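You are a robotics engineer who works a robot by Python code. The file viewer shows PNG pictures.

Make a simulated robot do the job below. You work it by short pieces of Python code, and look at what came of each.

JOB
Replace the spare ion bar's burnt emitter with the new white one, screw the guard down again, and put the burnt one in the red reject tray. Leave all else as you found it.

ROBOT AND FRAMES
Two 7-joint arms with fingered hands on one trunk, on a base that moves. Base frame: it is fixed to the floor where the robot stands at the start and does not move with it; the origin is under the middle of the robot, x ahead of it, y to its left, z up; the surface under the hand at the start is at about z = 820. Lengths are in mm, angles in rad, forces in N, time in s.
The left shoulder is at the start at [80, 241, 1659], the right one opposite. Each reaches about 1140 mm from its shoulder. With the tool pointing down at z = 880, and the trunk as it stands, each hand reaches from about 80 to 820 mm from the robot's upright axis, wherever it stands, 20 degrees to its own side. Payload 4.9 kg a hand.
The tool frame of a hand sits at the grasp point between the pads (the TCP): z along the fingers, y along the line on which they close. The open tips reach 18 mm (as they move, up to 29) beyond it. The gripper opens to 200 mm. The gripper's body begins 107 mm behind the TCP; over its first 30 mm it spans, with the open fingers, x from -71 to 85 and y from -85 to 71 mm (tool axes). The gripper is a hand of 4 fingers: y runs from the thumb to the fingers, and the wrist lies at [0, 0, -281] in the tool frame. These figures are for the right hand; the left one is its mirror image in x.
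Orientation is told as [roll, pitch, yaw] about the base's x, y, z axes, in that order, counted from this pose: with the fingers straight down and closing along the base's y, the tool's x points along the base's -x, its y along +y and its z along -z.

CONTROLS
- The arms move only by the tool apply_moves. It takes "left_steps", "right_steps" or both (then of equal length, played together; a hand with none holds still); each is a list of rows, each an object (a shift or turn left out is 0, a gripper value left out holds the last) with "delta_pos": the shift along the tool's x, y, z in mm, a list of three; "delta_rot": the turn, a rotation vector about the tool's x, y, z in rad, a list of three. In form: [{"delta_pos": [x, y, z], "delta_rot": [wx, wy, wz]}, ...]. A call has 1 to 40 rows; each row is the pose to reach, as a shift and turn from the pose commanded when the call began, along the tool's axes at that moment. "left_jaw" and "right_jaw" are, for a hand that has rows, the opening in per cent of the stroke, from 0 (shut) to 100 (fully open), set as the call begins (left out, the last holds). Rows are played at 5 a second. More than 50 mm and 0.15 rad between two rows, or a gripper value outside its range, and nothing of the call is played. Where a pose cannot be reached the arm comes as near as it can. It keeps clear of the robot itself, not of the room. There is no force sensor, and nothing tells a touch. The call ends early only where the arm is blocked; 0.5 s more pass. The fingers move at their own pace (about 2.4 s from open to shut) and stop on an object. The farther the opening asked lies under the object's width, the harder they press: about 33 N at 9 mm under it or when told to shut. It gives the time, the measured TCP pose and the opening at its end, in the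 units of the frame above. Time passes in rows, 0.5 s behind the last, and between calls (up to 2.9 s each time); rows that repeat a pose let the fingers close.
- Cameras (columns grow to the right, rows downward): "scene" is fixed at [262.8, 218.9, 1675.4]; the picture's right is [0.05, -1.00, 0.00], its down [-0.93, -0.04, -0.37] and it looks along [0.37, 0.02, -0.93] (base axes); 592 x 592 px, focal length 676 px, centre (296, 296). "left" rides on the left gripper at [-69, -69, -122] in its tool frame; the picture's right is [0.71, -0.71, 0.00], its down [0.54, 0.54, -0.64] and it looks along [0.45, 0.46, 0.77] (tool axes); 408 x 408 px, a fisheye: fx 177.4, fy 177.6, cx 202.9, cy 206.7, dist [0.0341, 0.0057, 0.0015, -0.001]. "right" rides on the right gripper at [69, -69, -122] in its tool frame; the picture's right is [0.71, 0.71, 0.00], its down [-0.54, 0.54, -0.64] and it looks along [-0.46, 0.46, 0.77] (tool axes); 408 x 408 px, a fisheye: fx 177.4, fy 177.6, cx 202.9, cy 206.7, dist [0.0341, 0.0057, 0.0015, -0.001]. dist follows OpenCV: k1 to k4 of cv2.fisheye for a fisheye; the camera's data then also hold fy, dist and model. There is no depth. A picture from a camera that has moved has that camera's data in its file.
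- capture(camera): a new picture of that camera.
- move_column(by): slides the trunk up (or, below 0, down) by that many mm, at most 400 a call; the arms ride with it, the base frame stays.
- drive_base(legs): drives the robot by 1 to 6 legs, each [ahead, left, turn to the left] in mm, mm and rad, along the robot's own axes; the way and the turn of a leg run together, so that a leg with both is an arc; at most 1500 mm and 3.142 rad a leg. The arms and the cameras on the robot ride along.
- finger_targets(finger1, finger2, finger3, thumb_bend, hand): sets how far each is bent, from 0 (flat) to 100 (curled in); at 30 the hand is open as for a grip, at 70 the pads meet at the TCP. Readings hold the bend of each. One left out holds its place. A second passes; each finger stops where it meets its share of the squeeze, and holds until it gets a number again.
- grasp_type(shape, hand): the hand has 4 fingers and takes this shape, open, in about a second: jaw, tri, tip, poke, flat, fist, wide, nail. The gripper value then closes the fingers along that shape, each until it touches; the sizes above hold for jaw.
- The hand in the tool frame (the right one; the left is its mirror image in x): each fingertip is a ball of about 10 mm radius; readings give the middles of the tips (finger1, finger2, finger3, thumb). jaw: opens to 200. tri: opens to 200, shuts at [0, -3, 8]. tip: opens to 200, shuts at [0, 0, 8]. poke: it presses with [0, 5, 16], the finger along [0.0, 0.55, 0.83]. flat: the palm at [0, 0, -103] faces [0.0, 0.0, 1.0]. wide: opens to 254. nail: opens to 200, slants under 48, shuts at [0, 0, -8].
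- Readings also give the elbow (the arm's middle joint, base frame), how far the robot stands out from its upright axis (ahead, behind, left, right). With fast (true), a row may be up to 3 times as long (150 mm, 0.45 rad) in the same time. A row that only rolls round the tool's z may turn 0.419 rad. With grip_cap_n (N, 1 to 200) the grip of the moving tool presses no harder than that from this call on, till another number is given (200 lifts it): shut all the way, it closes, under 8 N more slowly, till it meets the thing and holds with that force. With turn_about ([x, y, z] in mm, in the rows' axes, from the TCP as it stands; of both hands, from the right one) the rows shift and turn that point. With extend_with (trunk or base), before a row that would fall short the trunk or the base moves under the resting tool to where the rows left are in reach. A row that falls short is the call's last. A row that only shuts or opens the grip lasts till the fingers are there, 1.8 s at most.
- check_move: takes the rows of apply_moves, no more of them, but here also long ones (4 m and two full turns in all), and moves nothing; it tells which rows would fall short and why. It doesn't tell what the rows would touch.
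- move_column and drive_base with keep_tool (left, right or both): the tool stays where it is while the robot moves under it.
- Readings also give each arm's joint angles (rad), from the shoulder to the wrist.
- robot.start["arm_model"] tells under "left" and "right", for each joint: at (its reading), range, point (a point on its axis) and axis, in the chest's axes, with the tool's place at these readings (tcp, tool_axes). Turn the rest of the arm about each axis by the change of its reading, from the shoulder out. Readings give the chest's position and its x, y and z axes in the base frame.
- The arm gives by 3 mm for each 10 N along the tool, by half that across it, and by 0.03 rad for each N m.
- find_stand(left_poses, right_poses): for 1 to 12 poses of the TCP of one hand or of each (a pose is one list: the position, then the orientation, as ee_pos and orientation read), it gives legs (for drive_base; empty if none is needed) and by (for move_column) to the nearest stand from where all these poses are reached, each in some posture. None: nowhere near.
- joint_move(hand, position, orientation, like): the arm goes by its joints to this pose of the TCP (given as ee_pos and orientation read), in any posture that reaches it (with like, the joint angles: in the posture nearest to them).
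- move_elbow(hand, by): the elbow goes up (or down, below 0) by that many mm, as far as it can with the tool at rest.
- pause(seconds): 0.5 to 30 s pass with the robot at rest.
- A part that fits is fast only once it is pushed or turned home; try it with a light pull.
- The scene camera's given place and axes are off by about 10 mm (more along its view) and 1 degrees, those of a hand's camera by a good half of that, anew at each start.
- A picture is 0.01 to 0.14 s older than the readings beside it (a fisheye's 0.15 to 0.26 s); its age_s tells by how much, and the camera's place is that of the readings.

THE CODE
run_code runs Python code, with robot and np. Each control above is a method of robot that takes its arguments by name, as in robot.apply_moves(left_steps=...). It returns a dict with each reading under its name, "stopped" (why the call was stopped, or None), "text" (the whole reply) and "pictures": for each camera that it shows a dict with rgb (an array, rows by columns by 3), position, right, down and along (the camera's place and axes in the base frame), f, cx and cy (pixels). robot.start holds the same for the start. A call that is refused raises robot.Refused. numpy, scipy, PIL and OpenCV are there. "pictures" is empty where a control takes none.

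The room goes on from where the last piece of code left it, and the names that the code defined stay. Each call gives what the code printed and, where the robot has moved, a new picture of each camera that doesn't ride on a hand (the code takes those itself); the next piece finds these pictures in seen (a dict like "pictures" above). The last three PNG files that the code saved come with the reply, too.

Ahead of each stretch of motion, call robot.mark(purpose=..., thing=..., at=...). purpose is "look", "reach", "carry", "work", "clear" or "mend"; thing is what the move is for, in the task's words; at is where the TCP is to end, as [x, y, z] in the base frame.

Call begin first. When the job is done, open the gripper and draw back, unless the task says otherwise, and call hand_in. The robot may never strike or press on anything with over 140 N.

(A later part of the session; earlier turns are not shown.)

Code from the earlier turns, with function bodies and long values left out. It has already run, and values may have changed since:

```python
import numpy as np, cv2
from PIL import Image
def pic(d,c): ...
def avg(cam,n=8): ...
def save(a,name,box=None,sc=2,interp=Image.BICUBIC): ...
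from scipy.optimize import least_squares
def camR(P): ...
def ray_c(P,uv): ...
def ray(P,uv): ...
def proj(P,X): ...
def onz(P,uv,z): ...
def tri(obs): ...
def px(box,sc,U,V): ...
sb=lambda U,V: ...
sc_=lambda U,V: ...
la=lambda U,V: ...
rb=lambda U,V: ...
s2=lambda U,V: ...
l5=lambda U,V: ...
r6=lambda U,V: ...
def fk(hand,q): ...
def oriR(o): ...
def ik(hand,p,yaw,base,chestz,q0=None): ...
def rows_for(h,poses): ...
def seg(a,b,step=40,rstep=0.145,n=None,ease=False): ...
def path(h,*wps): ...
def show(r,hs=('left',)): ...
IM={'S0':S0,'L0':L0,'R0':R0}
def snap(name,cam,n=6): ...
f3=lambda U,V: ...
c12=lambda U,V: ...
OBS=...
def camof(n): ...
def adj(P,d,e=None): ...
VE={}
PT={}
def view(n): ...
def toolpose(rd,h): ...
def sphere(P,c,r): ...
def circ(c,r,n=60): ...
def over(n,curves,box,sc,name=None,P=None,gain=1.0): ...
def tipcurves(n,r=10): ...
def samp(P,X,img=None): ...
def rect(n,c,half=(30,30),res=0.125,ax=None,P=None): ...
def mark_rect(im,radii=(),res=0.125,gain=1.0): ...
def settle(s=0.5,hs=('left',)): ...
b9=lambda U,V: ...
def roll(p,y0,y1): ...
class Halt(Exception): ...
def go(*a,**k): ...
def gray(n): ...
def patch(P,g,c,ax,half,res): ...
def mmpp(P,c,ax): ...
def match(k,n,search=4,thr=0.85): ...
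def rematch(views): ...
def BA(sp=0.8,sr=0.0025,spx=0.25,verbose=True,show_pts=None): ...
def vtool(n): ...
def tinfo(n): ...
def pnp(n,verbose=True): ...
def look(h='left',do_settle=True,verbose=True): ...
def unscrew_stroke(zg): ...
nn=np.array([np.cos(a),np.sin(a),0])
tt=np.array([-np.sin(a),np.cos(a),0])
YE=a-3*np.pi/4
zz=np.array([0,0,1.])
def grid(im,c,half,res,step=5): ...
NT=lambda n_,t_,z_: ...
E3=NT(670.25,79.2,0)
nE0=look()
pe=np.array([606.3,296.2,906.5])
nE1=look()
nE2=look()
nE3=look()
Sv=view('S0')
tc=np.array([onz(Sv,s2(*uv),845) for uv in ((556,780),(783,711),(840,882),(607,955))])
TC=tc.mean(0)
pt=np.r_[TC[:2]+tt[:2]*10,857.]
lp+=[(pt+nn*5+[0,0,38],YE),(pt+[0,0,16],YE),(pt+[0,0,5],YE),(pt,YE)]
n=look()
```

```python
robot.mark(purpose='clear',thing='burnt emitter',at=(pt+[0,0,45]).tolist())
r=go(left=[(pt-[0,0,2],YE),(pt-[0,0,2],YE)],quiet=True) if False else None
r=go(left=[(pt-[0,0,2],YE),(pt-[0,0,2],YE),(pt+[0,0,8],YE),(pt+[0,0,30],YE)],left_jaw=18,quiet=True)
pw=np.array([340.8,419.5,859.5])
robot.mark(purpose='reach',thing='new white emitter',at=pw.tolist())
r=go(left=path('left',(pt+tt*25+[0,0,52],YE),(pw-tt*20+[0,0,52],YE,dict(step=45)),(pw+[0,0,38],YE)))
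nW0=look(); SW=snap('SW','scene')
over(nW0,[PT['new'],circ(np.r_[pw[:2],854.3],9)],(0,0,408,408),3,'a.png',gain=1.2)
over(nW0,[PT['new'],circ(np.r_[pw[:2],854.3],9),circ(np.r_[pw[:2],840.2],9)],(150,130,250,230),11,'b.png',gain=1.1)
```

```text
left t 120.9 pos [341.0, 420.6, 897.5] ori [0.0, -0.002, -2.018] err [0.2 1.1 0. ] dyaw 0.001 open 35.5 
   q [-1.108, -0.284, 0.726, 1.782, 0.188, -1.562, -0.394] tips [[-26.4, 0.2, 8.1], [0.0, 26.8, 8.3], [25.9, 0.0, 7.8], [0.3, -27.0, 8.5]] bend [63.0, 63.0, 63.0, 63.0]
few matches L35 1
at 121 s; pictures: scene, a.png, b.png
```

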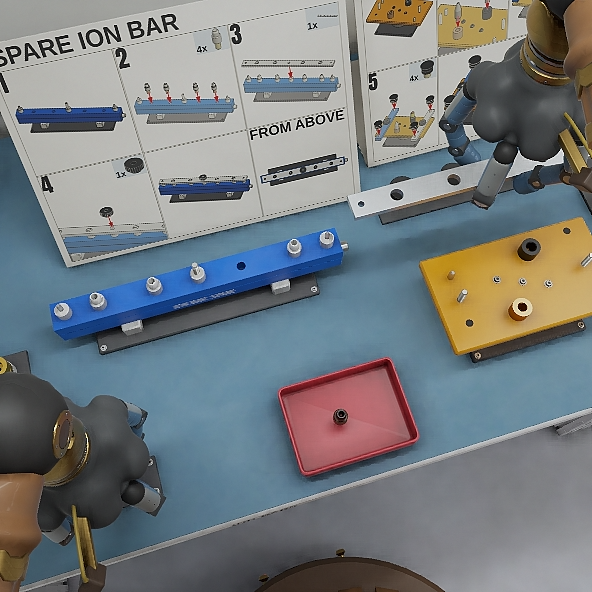

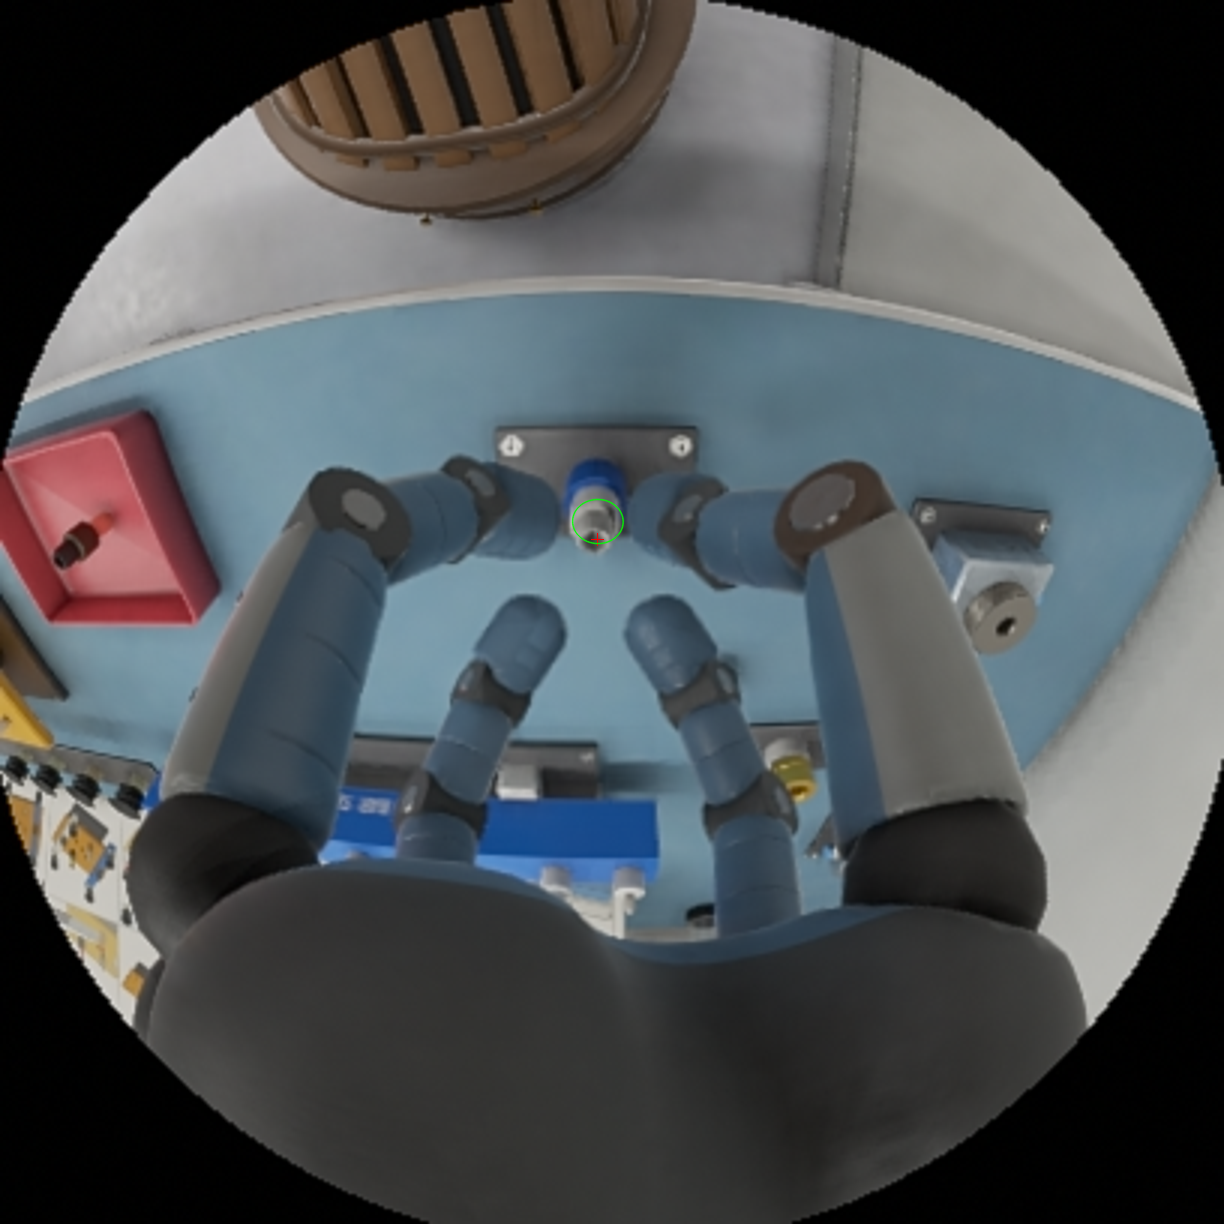

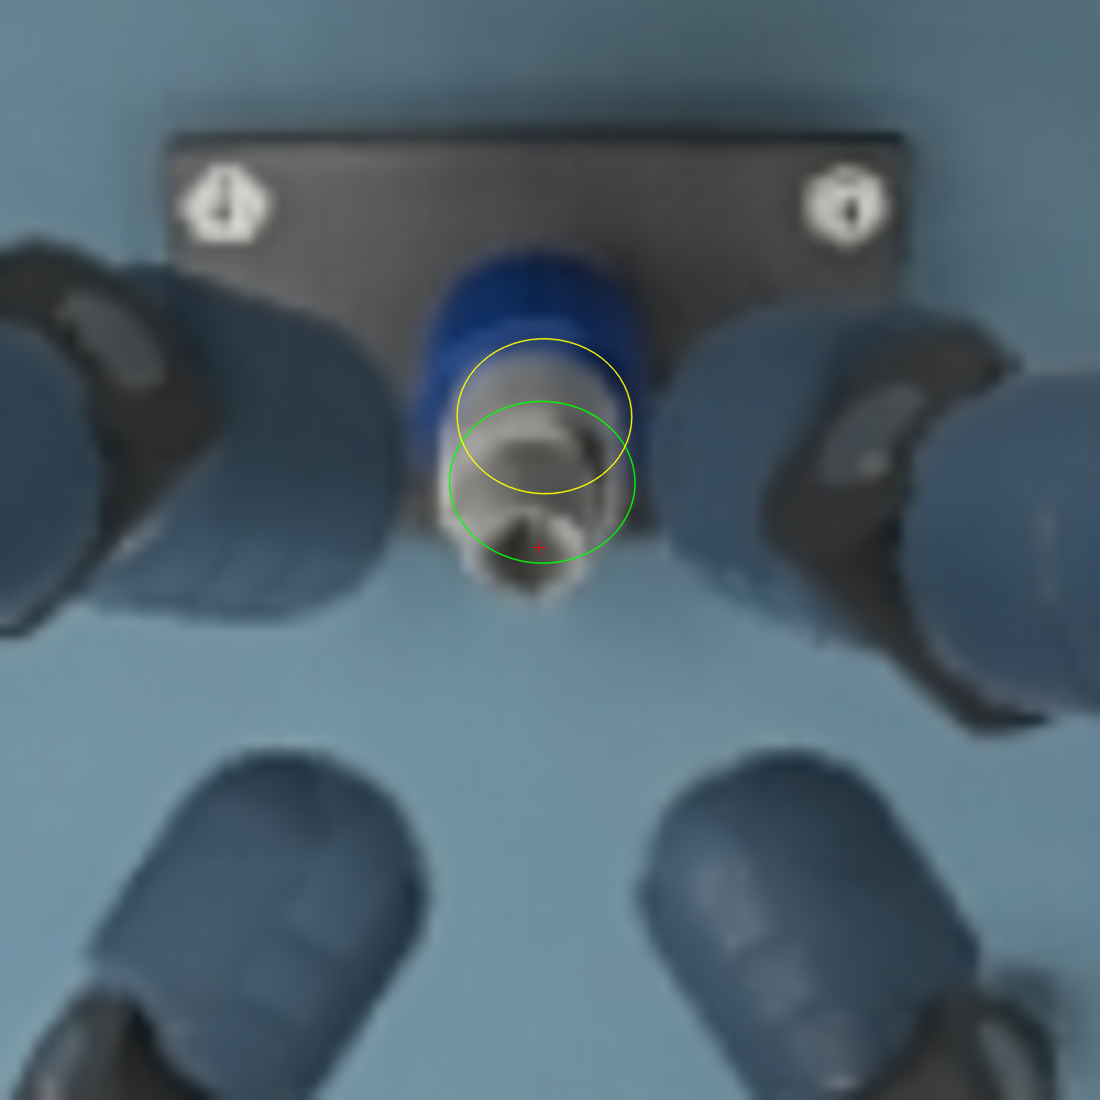

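```python
b11=lambda U,V:px((150,130),11,U,V)
ob={'h2':b11(226,204),'h3':b11(846,205),'new':b11(527,553)}
X=np.array([PT[k] for k in ob]); uv=np.array(list(ob.values()))
def f(e):
    VE[nW0]=e; return np.r_[((proj(view(nW0),X)-uv)/0.3).ravel(),e[:3]/0.9,e[3:]/0.003]
s=least_squares(f,np.zeros(6),x_scale=[1,1,1,.003,.003,.003]); VE[nW0]=s.x; print(tinfo(nW0),s.fun[:6]*0.3)
top=onz(view(nW0),ob['new'],866.5); d=top-vtool(nW0)[0]; print('emitter - tcp (n,t,z)',d@nn,d@tt,d[2])
d0=onz(view(nE0),b11(536,565),914.6)-vtool(nE0)[0]; print('burnt - tcp',d0@nn,d0@tt,d0[2])
```

```text
L35 tcp [342.57 420.83 896.77] lean(mrad) [-3.96  1.13] yaw -2.0179 [-0.08  0.4   0.09  0.56  0.1  -0.79]
emitter - tcp (n,t,z) -1.3144373078624687 -0.8041116502070329 -30.270296170484585
burnt - tcp -0.183853952029401 0.1650193498131414 -30.365206902980617
at 121 s; pictures: none, as the robot has not moved
```

```python
pw=np.array([340.8,419.5,860.2])-nn*1.0-tt*0.4
r=go(left=[(pw+[0,0,18],YE),(pw+[0,0,5],YE),(pw,YE)],quiet=True)
nW1=look(verbose=False)
r=go(left=[(pw,YE)]*3,left_jaw=3,grip_cap_n=20)
nW2=look(verbose=False)
Image.fromarray(np.vstack([np.hstack([over(k,[],(160,150,240,230),8,gain=g) for k in ks]) for ks,g in (((nE1,nE2),1.8),((nW1,nW2),1.2))])).save('b.png')
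```

```text
few matches L36 1
left t 125.5 pos [341.0, 418.8, 858.7] ori [0.0, 0.0, -2.018] err [ 1.01  0.01 -1.5 ] dyaw 0.001 open 12.5 
   q [-1.105, -0.269, 0.712, 1.681, 0.175, -1.473, -0.403] tips [[-14.5, 0.4, 7.5], [-0.1, 16.4, 8.0], [15.6, -0.2, 7.0], [-0.3, -14.5, 7.8]] bend [68.0, 68.0, 68.0, 67.0]
few matches L37 1
at 126 s; pictures: scene, b.png
```

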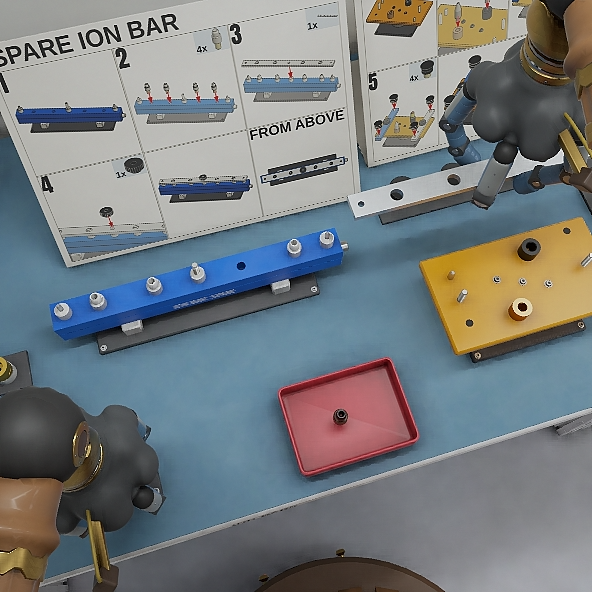

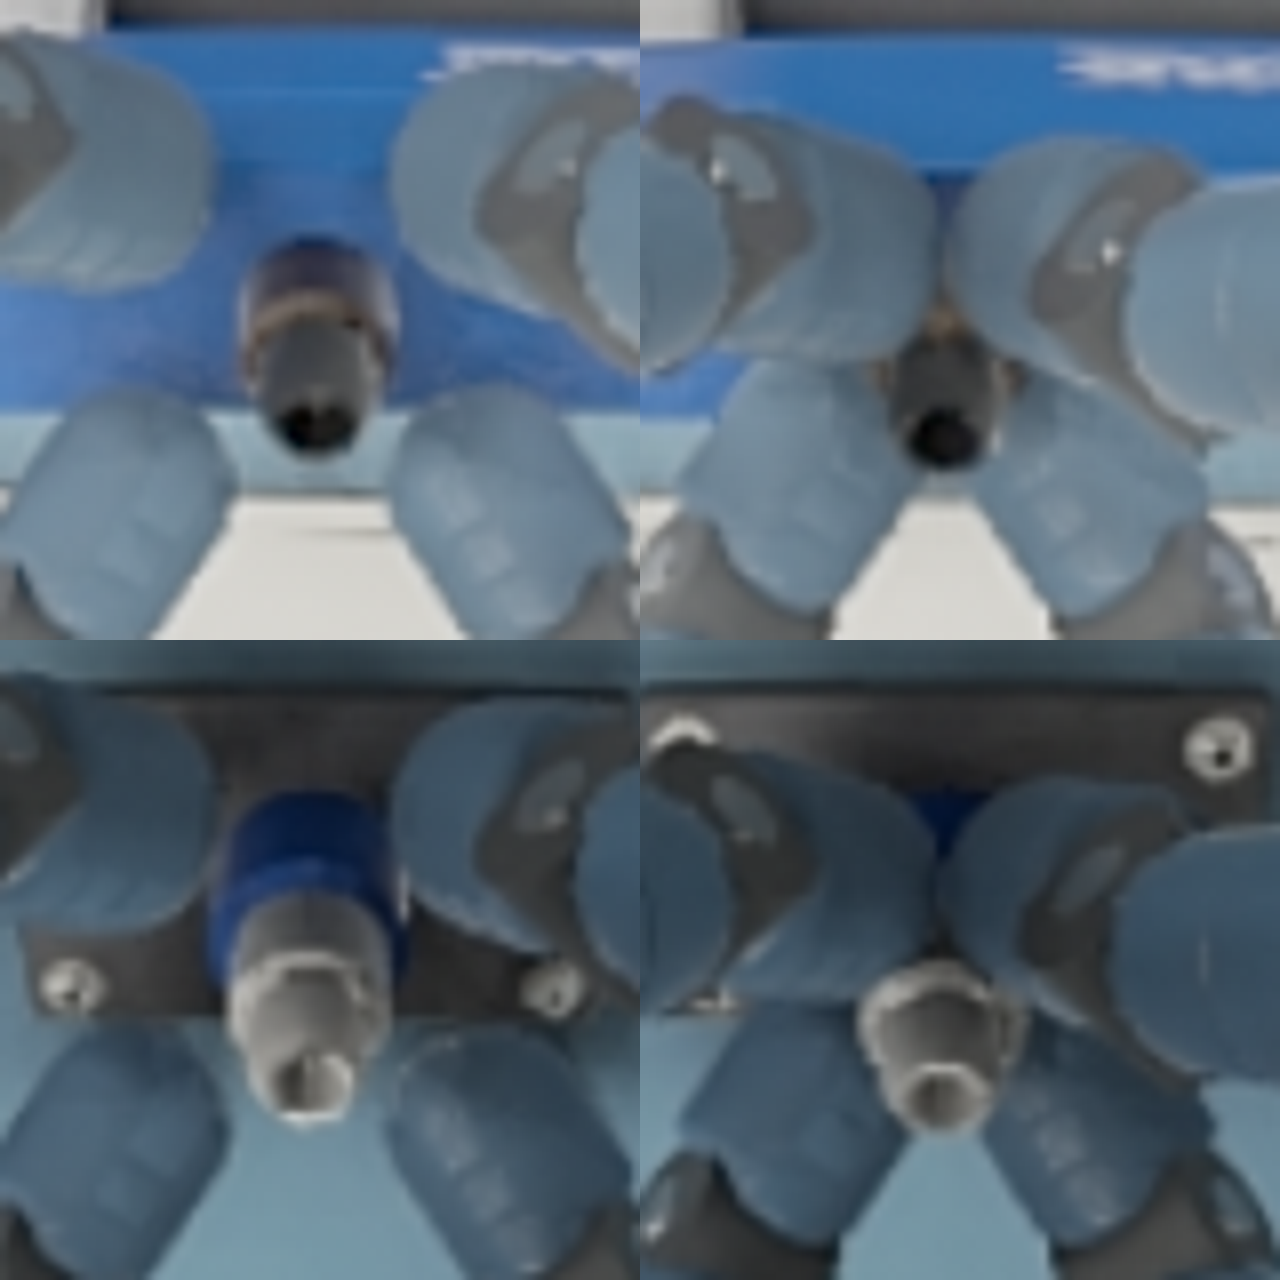

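```python
b8=lambda U,V:px((160,150),8,U,V)
def pnp_manual(n,ob):
    X=np.array([PT[k] for k in ob]); uv=np.array(list(ob.values()))
    def f(e):
        VE[n]=e; return np.r_[((proj(view(n),X)-uv)/0.25).ravel(),e[:3]/0.9,e[3:]/0.003]
    s=least_squares(f,np.zeros(6),x_scale=[1,1,1,.003,.003,.003]); VE[n]=s.x; print(tinfo(n),s.fun[:-6]*0.25)
pnp_manual(nW1,{'h1':b8(72,348),'h4':b8(552,349)})
pnp_manual(nW2,{'h3':b8(578,109),'h1':b8(72,348)})
def axis_hit(n,uv):
    p,R=vtool(n); o,d=ray(view(n),uv); o=R.T@(o-p); d=R.T@d
    s=-(o[:2]@d[:2])/(d[:2]@d[:2]); return o+s*d
for n,uv in ((nE1,b8(315,428)),(nE2,b8(302,438)),(nW1,b8(303,441)),(nW2,b8(299,458))): print(n,axis_hit(n,uv),vtool(n)[0])
save(IM[nW2]['rgb'],'a.png',None,3)
```

```text
L36 tcp [342.4  420.08 858.32] lean(mrad) [-0.31  2.68] yaw -2.0187 [ 0.21  0.09 -0.17  0.08]
L37 tcp [342.54 420.12 858.46] lean(mrad) [-0.1   0.34] yaw -2.0192 [-0.09  0.22  0.15 -0.06]
L31 [ 0.83 -0.8  -5.4 ] [606.94 295.42 908.74]
L32 [-0.15  0.13 -7.13] [606.68 295.56 907.38]
L36 [-0.06  0.06 -7.62] [342.4  420.08 858.32]
L37 [ -0.33   0.3  -10.43] [342.54 420.12 858.46]
at 126 s; pictures: a.png
```

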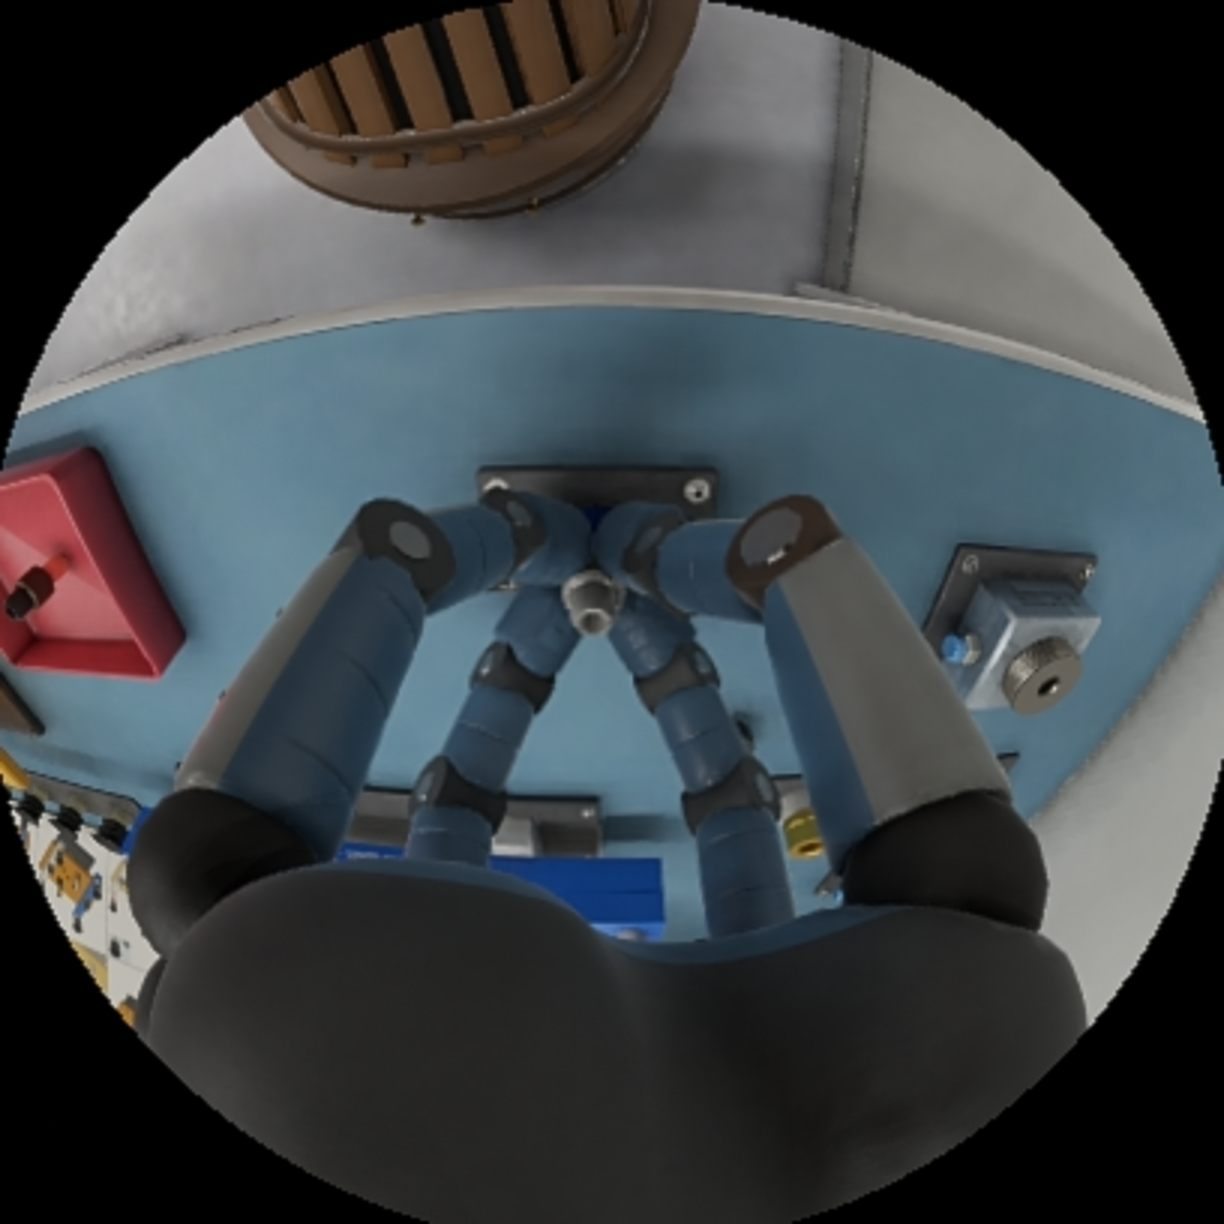

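```python
robot.mark(purpose='reach',thing='new white emitter',at=(pw+[0,0,3]).tolist())
r=go(left=[(pw,YE),(pw,YE),(pw+[0,0,2.8],YE)],left_jaw=14,quiet=True)
pw2=pw+[0,0,2.8]
nW3=look(verbose=False)
r=go(left=[(pw2,YE)]*3,left_jaw=3,grip_cap_n=20)
nW4=look(verbose=False)
Image.fromarray(np.hstack([over(k,[],(160,150,240,230),8,gain=1.2) for k in (nW3,nW4)])).save('b.png')
```

```text
few matches L38 0
left t 129.9 pos [338.9, 418.7, 861.9] ori [0.0, -0.002, -2.018] err [-1.09 -0.09 -1.1 ] dyaw 0.001 open 15.4 
   q [-1.103, -0.271, 0.71, 1.689, 0.176, -1.48, -0.401] tips [[-14.1, -0.1, 7.9], [0.2, 15.9, 6.8], [15.9, -0.1, 7.2], [0.1, -15.4, 6.6]] bend [69.0, 68.0, 68.0, 67.0]
few matches L39 0
at 130 s; pictures: scene, b.png
```

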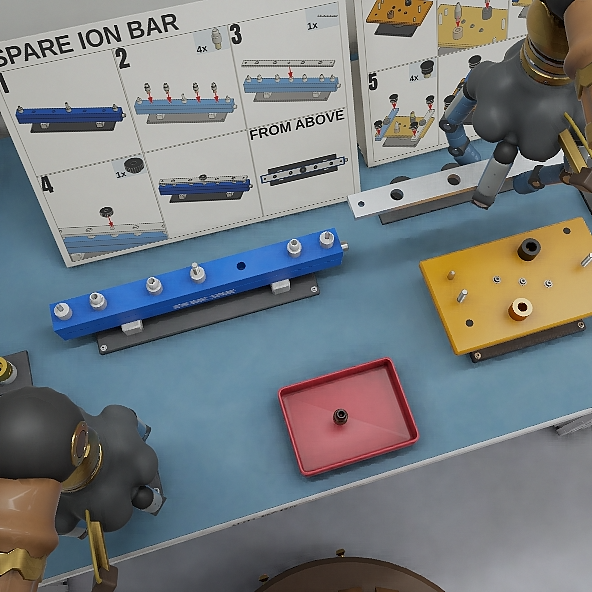

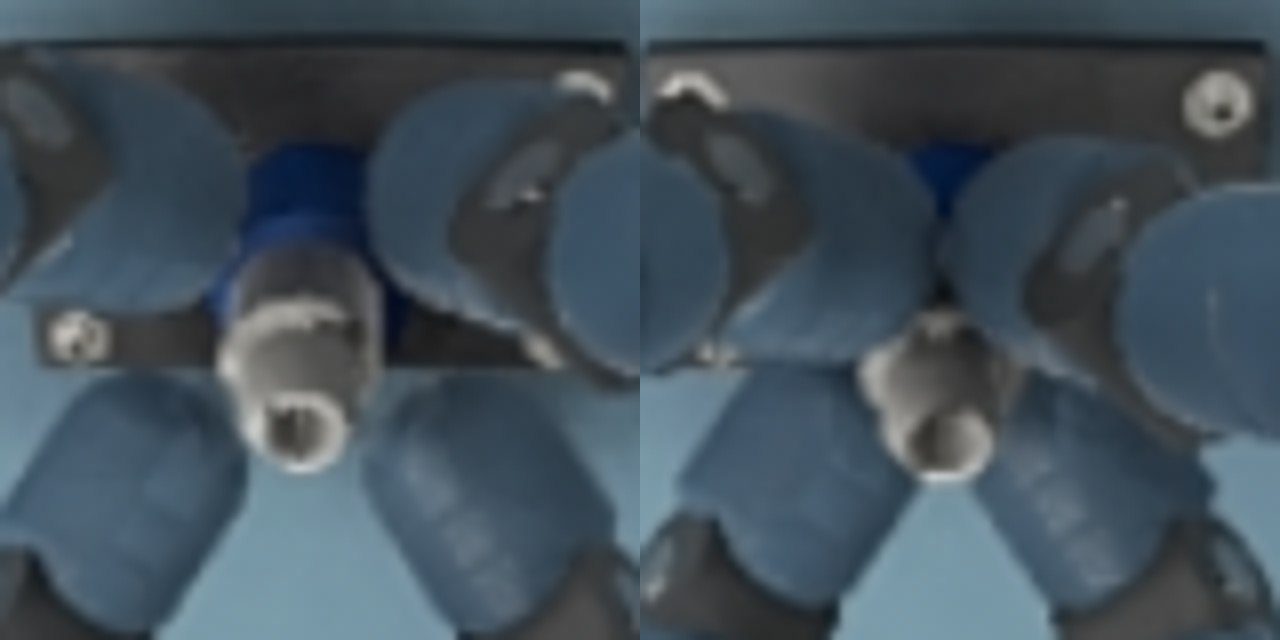

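```python
robot.mark(purpose='carry',thing='new white emitter',at=(pe+[0,0,2]).tolist())
ph=np.array([606.0,296.4,928.])
lp=[(pw2+[0,0,d],YE) for d in (3,8,15,26,45)]
lp+=seg(lp[-1],(NT(490,255,935),YE),n=1); lp+=seg(lp[-1],(NT(635,100,962),YE),step=40); lp+=[(NT(660,83,955),YE),(ph+[0,0,12],YE),(ph,YE)]
r=go(left=lp)
nI0=look(); nRI=look('right',False); SI=snap('SI','scene')
Image.fromarray(np.hstack([over(k,[E3+zz*914.5,circ(E3+zz*888.5,5.3)],(160,150,240,230),9,gain=g) for k,g in ((nE3,1.8),(nI0,1.2))])).save('b.png')
u=proj(view(nRI),E3+zz*900); print(u)
over(nRI,[circ(E3+zz*888.5,5.3)],(int(u[0])-30,int(u[1])-30,int(u[0])+30,int(u[1])+30),14,'a.png')
```

```text
left t 134.7 pos [604.2, 295.8, 930.2] ori [0.0, -0.002, -2.018] err [-1.8 -0.6  2.2] dyaw 0.001 open 15.2 
   q [-0.894, 0.49, 0.777, 1.138, -0.335, -1.501, -0.593] tips [[-14.1, -0.1, 7.9], [0.0, 14.6, 7.4], [16.3, -1.9, 7.2], [0.1, -15.4, 6.6]] bend [69.0, 68.0, 68.0, 67.0]
L40 tcp [605.69 297.04 929.73] lean(mrad) [-0.78  1.83] yaw -2.0160 | cmd diff [-0.31  0.64  1.73] n 6 sd [0.27 0.32 0.35]
few matches R41 2
[372.56 177.3 ]
at 135 s; pictures: scene, b.png, a.png
```

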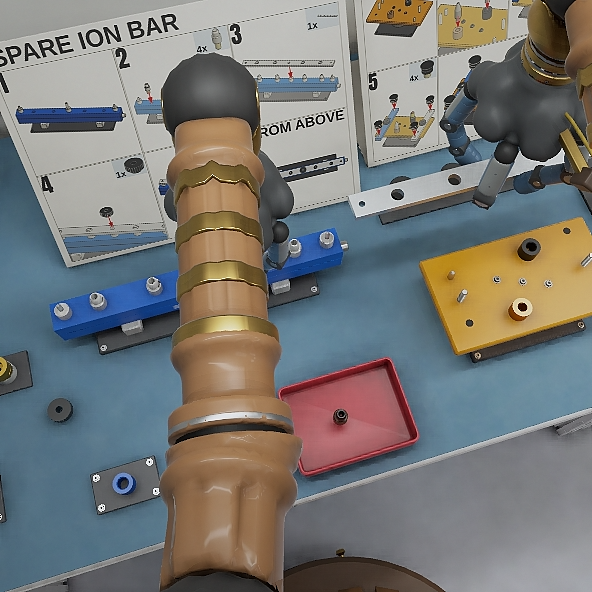

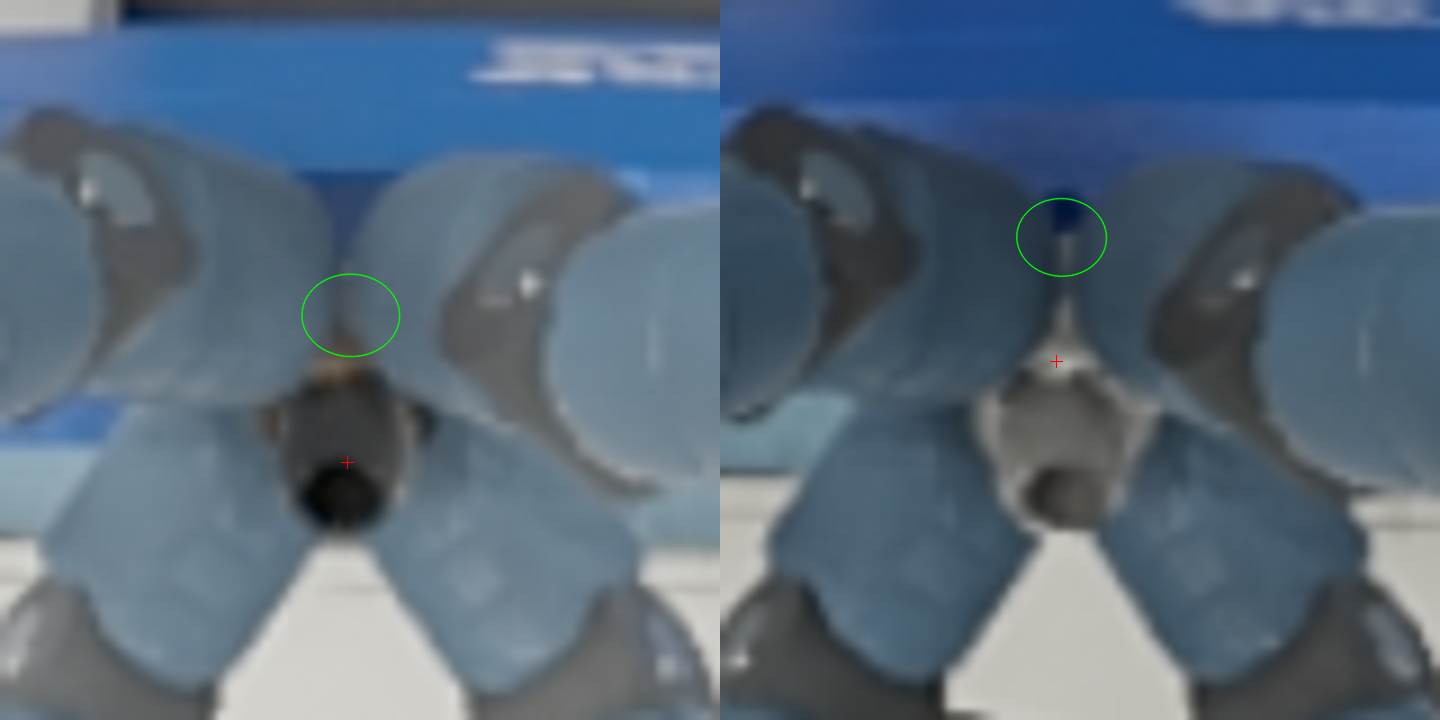

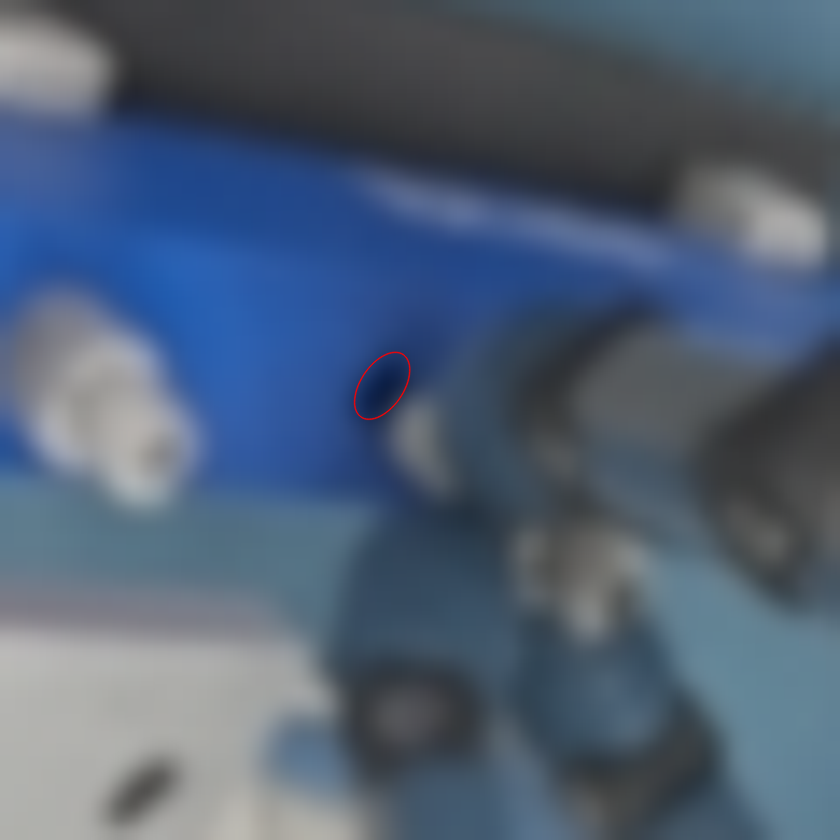

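```python
pi_=np.array([606.55,296.2,0.])
robot.mark(purpose='work',thing='new white emitter',at=[606.5,296.2,907])
r=go(left=[(pi_+zz*z,YE) for z in (923,920,917.5,915,912.5)])
nI1=look()
Image.fromarray(np.hstack([over(k,[E3+zz*914.5,circ(E3+zz*888.5,5.3)],(160,150,240,230),9,gain=1.2) for k in (nI0,nI1)])).save('b.png')
```

```text
left t 136.7 pos [607.3, 294.9, 913.9] ori [0.002, 0.0, -2.017] err [ 0.75 -1.3   1.4 ] dyaw 0.002 open 15.2 
   q [-0.874, 0.499, 0.771, 1.08, -0.34, -1.456, -0.586] tips [[-14.7, -1.0, 6.9], [0.0, 14.6, 7.4], [16.3, -1.9, 7.2], [0.1, -15.4, 6.6]] bend [68.0, 68.0, 68.0, 67.0]
L42 tcp [605.39 296.14 912.7 ] lean(mrad) [-15.51   1.09] yaw -2.0158 | cmd diff [-1.16 -0.06  0.2 ] n 6 sd [0.46 0.33 0.57]
at 137 s; pictures: scene, b.png
```

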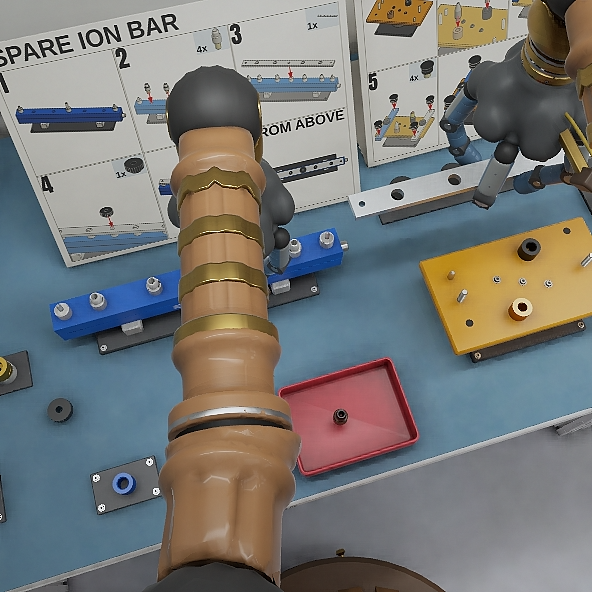

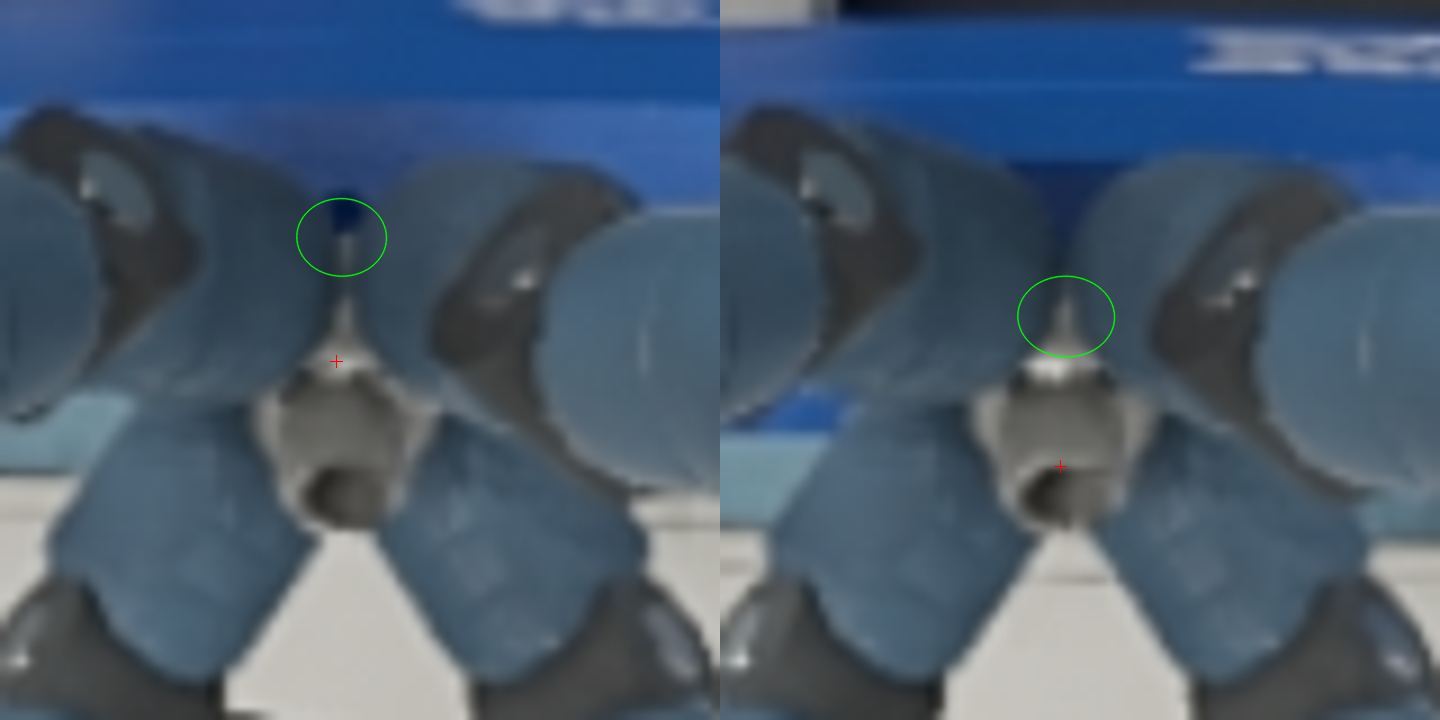

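```python
r=go(left=[(pi_+zz*z,YE) for z in (909.5,907,904.5,902,900.5)])
nI2=look()
Image.fromarray(np.hstack([over(k,[E3+zz*914.5,circ(E3+zz*888.5,5.3)],(160,150,240,230),9,gain=g) for k,g in ((nE2,1.8),(nI2,1.2))])).save('b.png')
for k in (nE2,nI1,nI2): print(k,IM[k]['position'],[ (kk,np.round(np.array(OBS[kk][k])-proj(view(k),PT[kk]),2)) for kk in OBS if k in OBS[kk]])
```

```text
left t 138.7 pos [606.6, 296.1, 909.2] ori [0.004, 0.001, -2.019] err [ 0.05 -0.1   8.7 ] dyaw 0.0 open 15.3 
   q [-0.881, 0.511, 0.799, 1.054, -0.361, -1.429, -0.595] tips [[-14.7, -1.0, 6.9], [0.0, 14.6, 7.4], [16.3, -1.9, 7.2], [0.1, -15.4, 6.6]] bend [69.0, 68.0, 68.0, 67.0]
L43 tcp [607.16 295.91 907.88] lean(mrad) [ 0.13 -4.48] yaw -2.0152 | cmd diff [ 0.61 -0.29  7.38] n 5 sd [0.25 0.32 0.36]
L32 [ 514.8  262.4 1030.2] [('scrR', array([0.02, 0.01])), ('_b19', array([-0.01, -0.03])), ('_b32', array([-0.16, -0.  ])), ('_b52', array([0.11, 0.03]))]
L42 [ 513.7  264.  1035.6] [('scrR', array([ 0.  , -0.41])), ('_b19', array([0.23, 0.16])), ('_b32', array([-0.32,  0.34])), ('_b52', array([0.07, 0.16])), ('_b66', array([ 0.94, -0.74])), ('_b67', array([-0.88, -0.01]))]
L43 [ 515.1  262.9 1029. ] [('scrR', array([0.11, 0.04])), ('_b19', array([-0.14, -0.02])), ('_b32', array([-0.15, -0.18])), ('_b52', array([ 0.05, -0.03])), ('_b57', array([0.06, 0.23]))]
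at 139 s; pictures: scene, b.png
```

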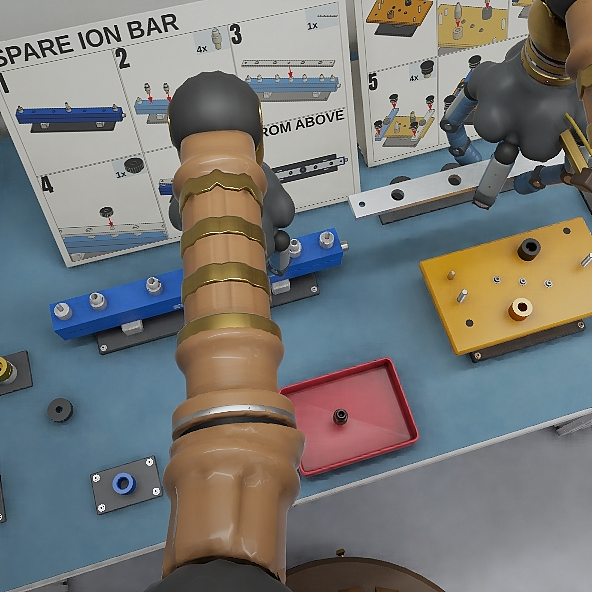

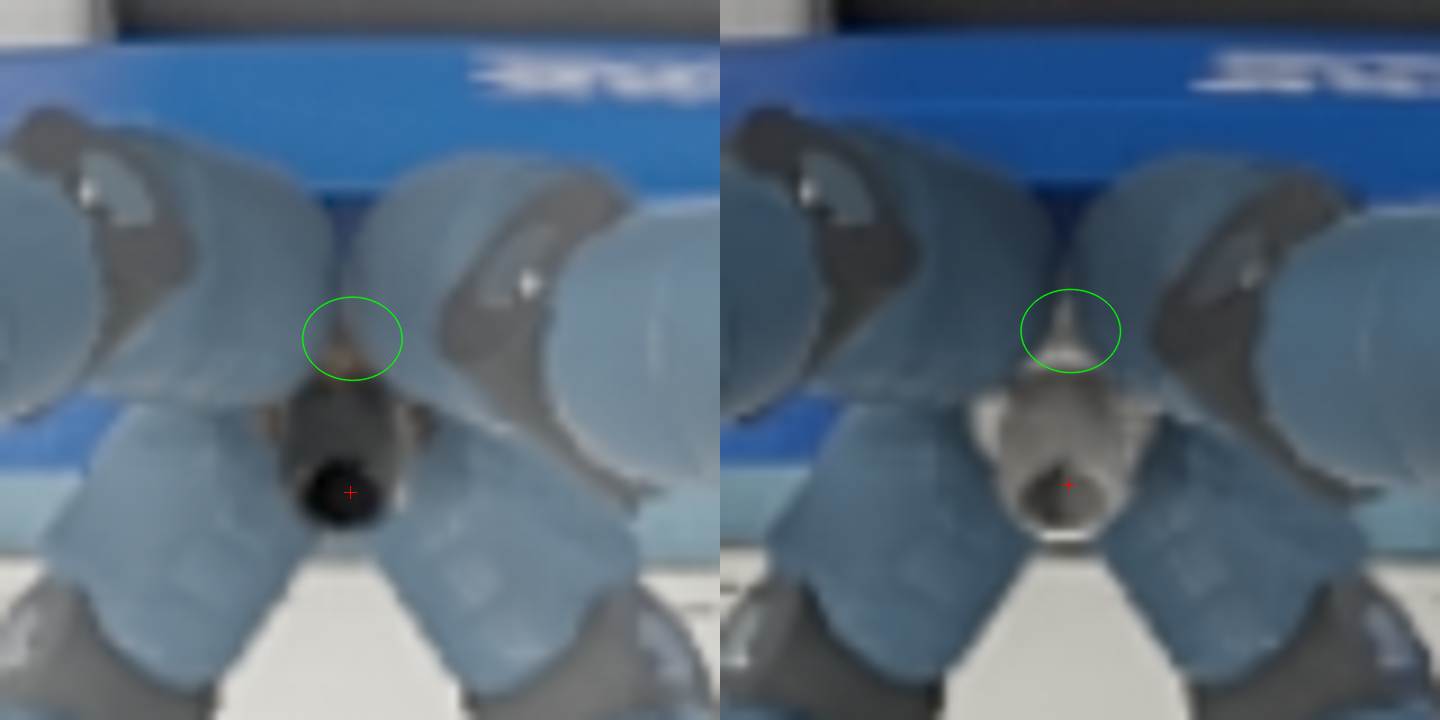

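```python
r=go(left=[(pi_+zz*904,YE),(pi_+zz*907,YE)],quiet=True)
r=go(left=[(pi_+zz*908.5,YE),(pi_+zz*910.5,YE),(pi_+zz*912,YE)],left_jaw=16)
nI3=look()
cv=[E3+zz*914.5,circ(E3+zz*888.5,9),circ(E3+zz*902.5,9),circ(E3+zz*914.5,4.5)]
Image.fromarray(np.hstack([over(k,cv,(170,165,226,221),13,gain=g) for k,g in ((nE1,1.8),(nI3,1.2))])).save('b.png')
```

```text
left t 141.2 pos [606.4, 296.1, 911.6] ori [0.002, 0.0, -2.019] err [-0.15 -0.1  -0.4 ] dyaw 0.0 open 31.6 
   q [-0.888, 0.504, 0.799, 1.077, -0.354, -1.447, -0.597] tips [[-24.9, -0.2, 6.9], [-0.2, 24.0, 8.3], [23.9, -0.7, 8.4], [-0.2, -24.9, 7.5]] bend [64.0, 64.0, 64.0, 64.0]
L44 tcp [606.37 296.71 911.57] lean(mrad) [-0.02  1.75] yaw -2.0174 | cmd diff [-0.18  0.51 -0.43] n 6 sd [0.25 0.3  0.33]
at 142 s; pictures: scene, b.png
```

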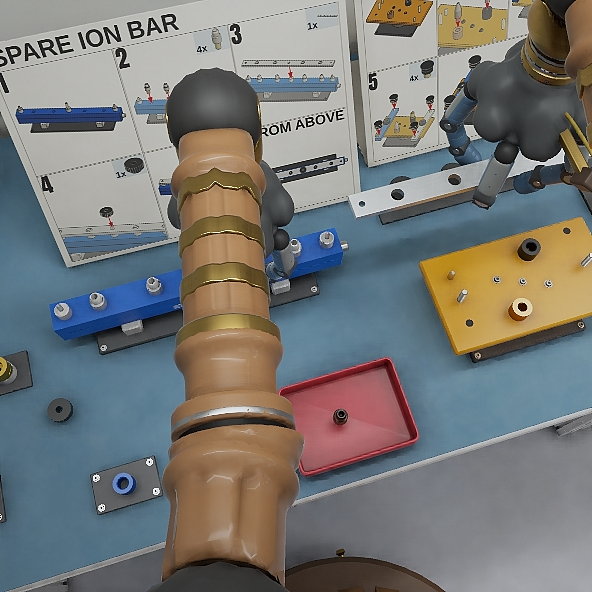

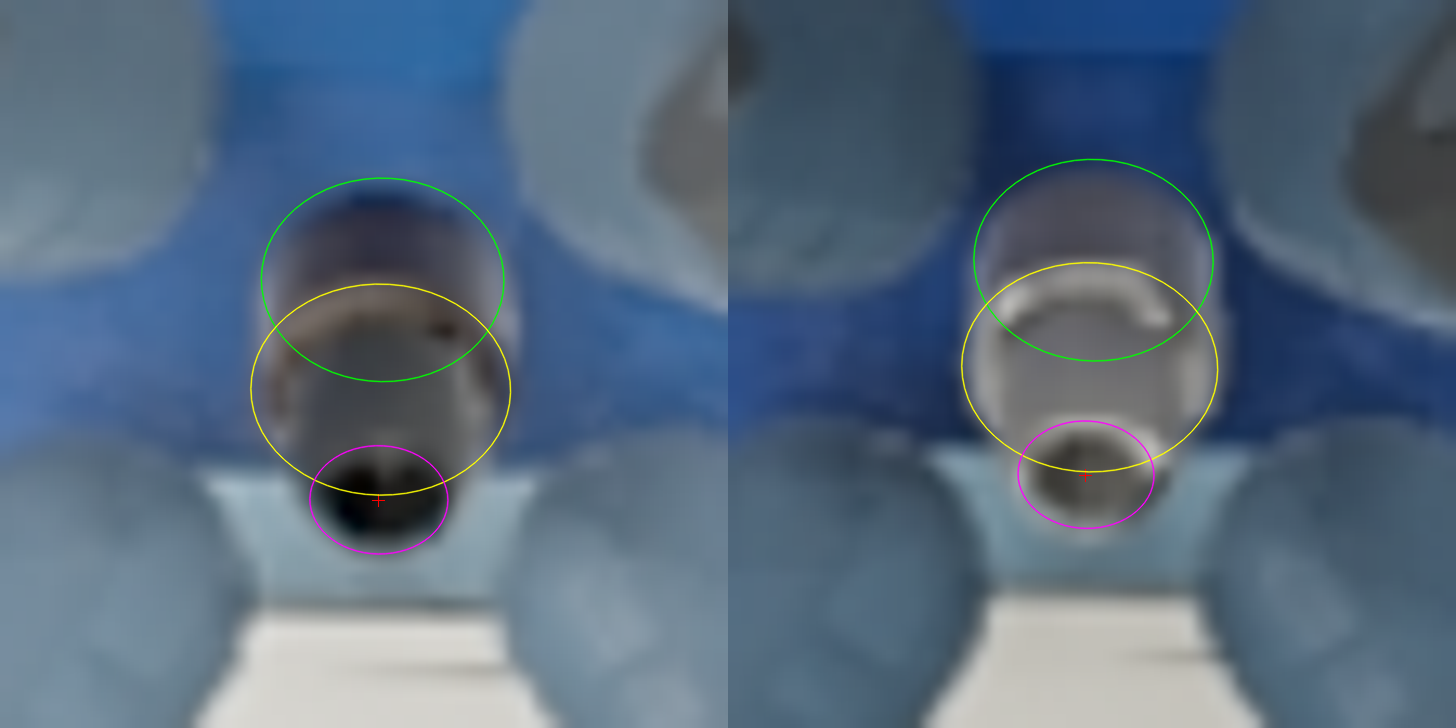

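```python
robot.mark(purpose='work',thing='new white emitter',at=[606.5,296.2,911])
r=go(left=[(pi_+zz*912,YE)]*2,left_jaw=3,quiet=True)
r=go(left=[(pi_+zz*z,YE) for z in (909,906,903.5)])
nI4=look()
r=go(left=[(pi_+zz*z,YE) for z in (907,910.5,913)])
nI5=look()
Image.fromarray(np.hstack([over(k,cv,(170,165,226,221),13,gain=1.2) for k in (nI4,nI5)])).save('b.png')
```

```text
left t 144.1 pos [606.9, 296.7, 908.9] ori [0.002, 0.0, -2.017] err [0.35 0.5  5.4 ] dyaw 0.002 open 15.4 
   q [-0.878, 0.51, 0.796, 1.056, -0.358, -1.433, -0.593] tips [[-15.0, -0.8, 7.2], [-0.3, 15.5, 7.0], [14.8, -0.3, 7.2], [0.8, -15.3, 7.0]] bend [68.0, 68.0, 68.0, 67.0]
L45 tcp [607.07 296.97 908.59] lean(mrad) [-0.47  4.76] yaw -2.0151 | cmd diff [0.52 0.77 5.09] n 5 sd [0.26 0.31 0.35]
left t 145.7 pos [605.8, 296.2, 912.2] ori [0.003, -0.002, -2.018] err [-0.75  0.   -0.8 ] dyaw 0.001 open 15.2 
   q [-0.883, 0.506, 0.794, 1.075, -0.353, -1.45, -0.597] tips [[-15.0, -0.8, 7.2], [-0.3, 15.5, 7.0], [14.8, -0.3, 7.2], [0.8, -15.3, 7.0]] bend [68.0, 68.0, 68.0, 67.0]
L46 tcp [606.84 297.39 912.49] lean(mrad) [1.2  1.28] yaw -2.0166 | cmd diff [ 0.29  1.19 -0.51] n 5 sd [0.28 0.31 0.34]
at 146 s; pictures: scene, b.png
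```

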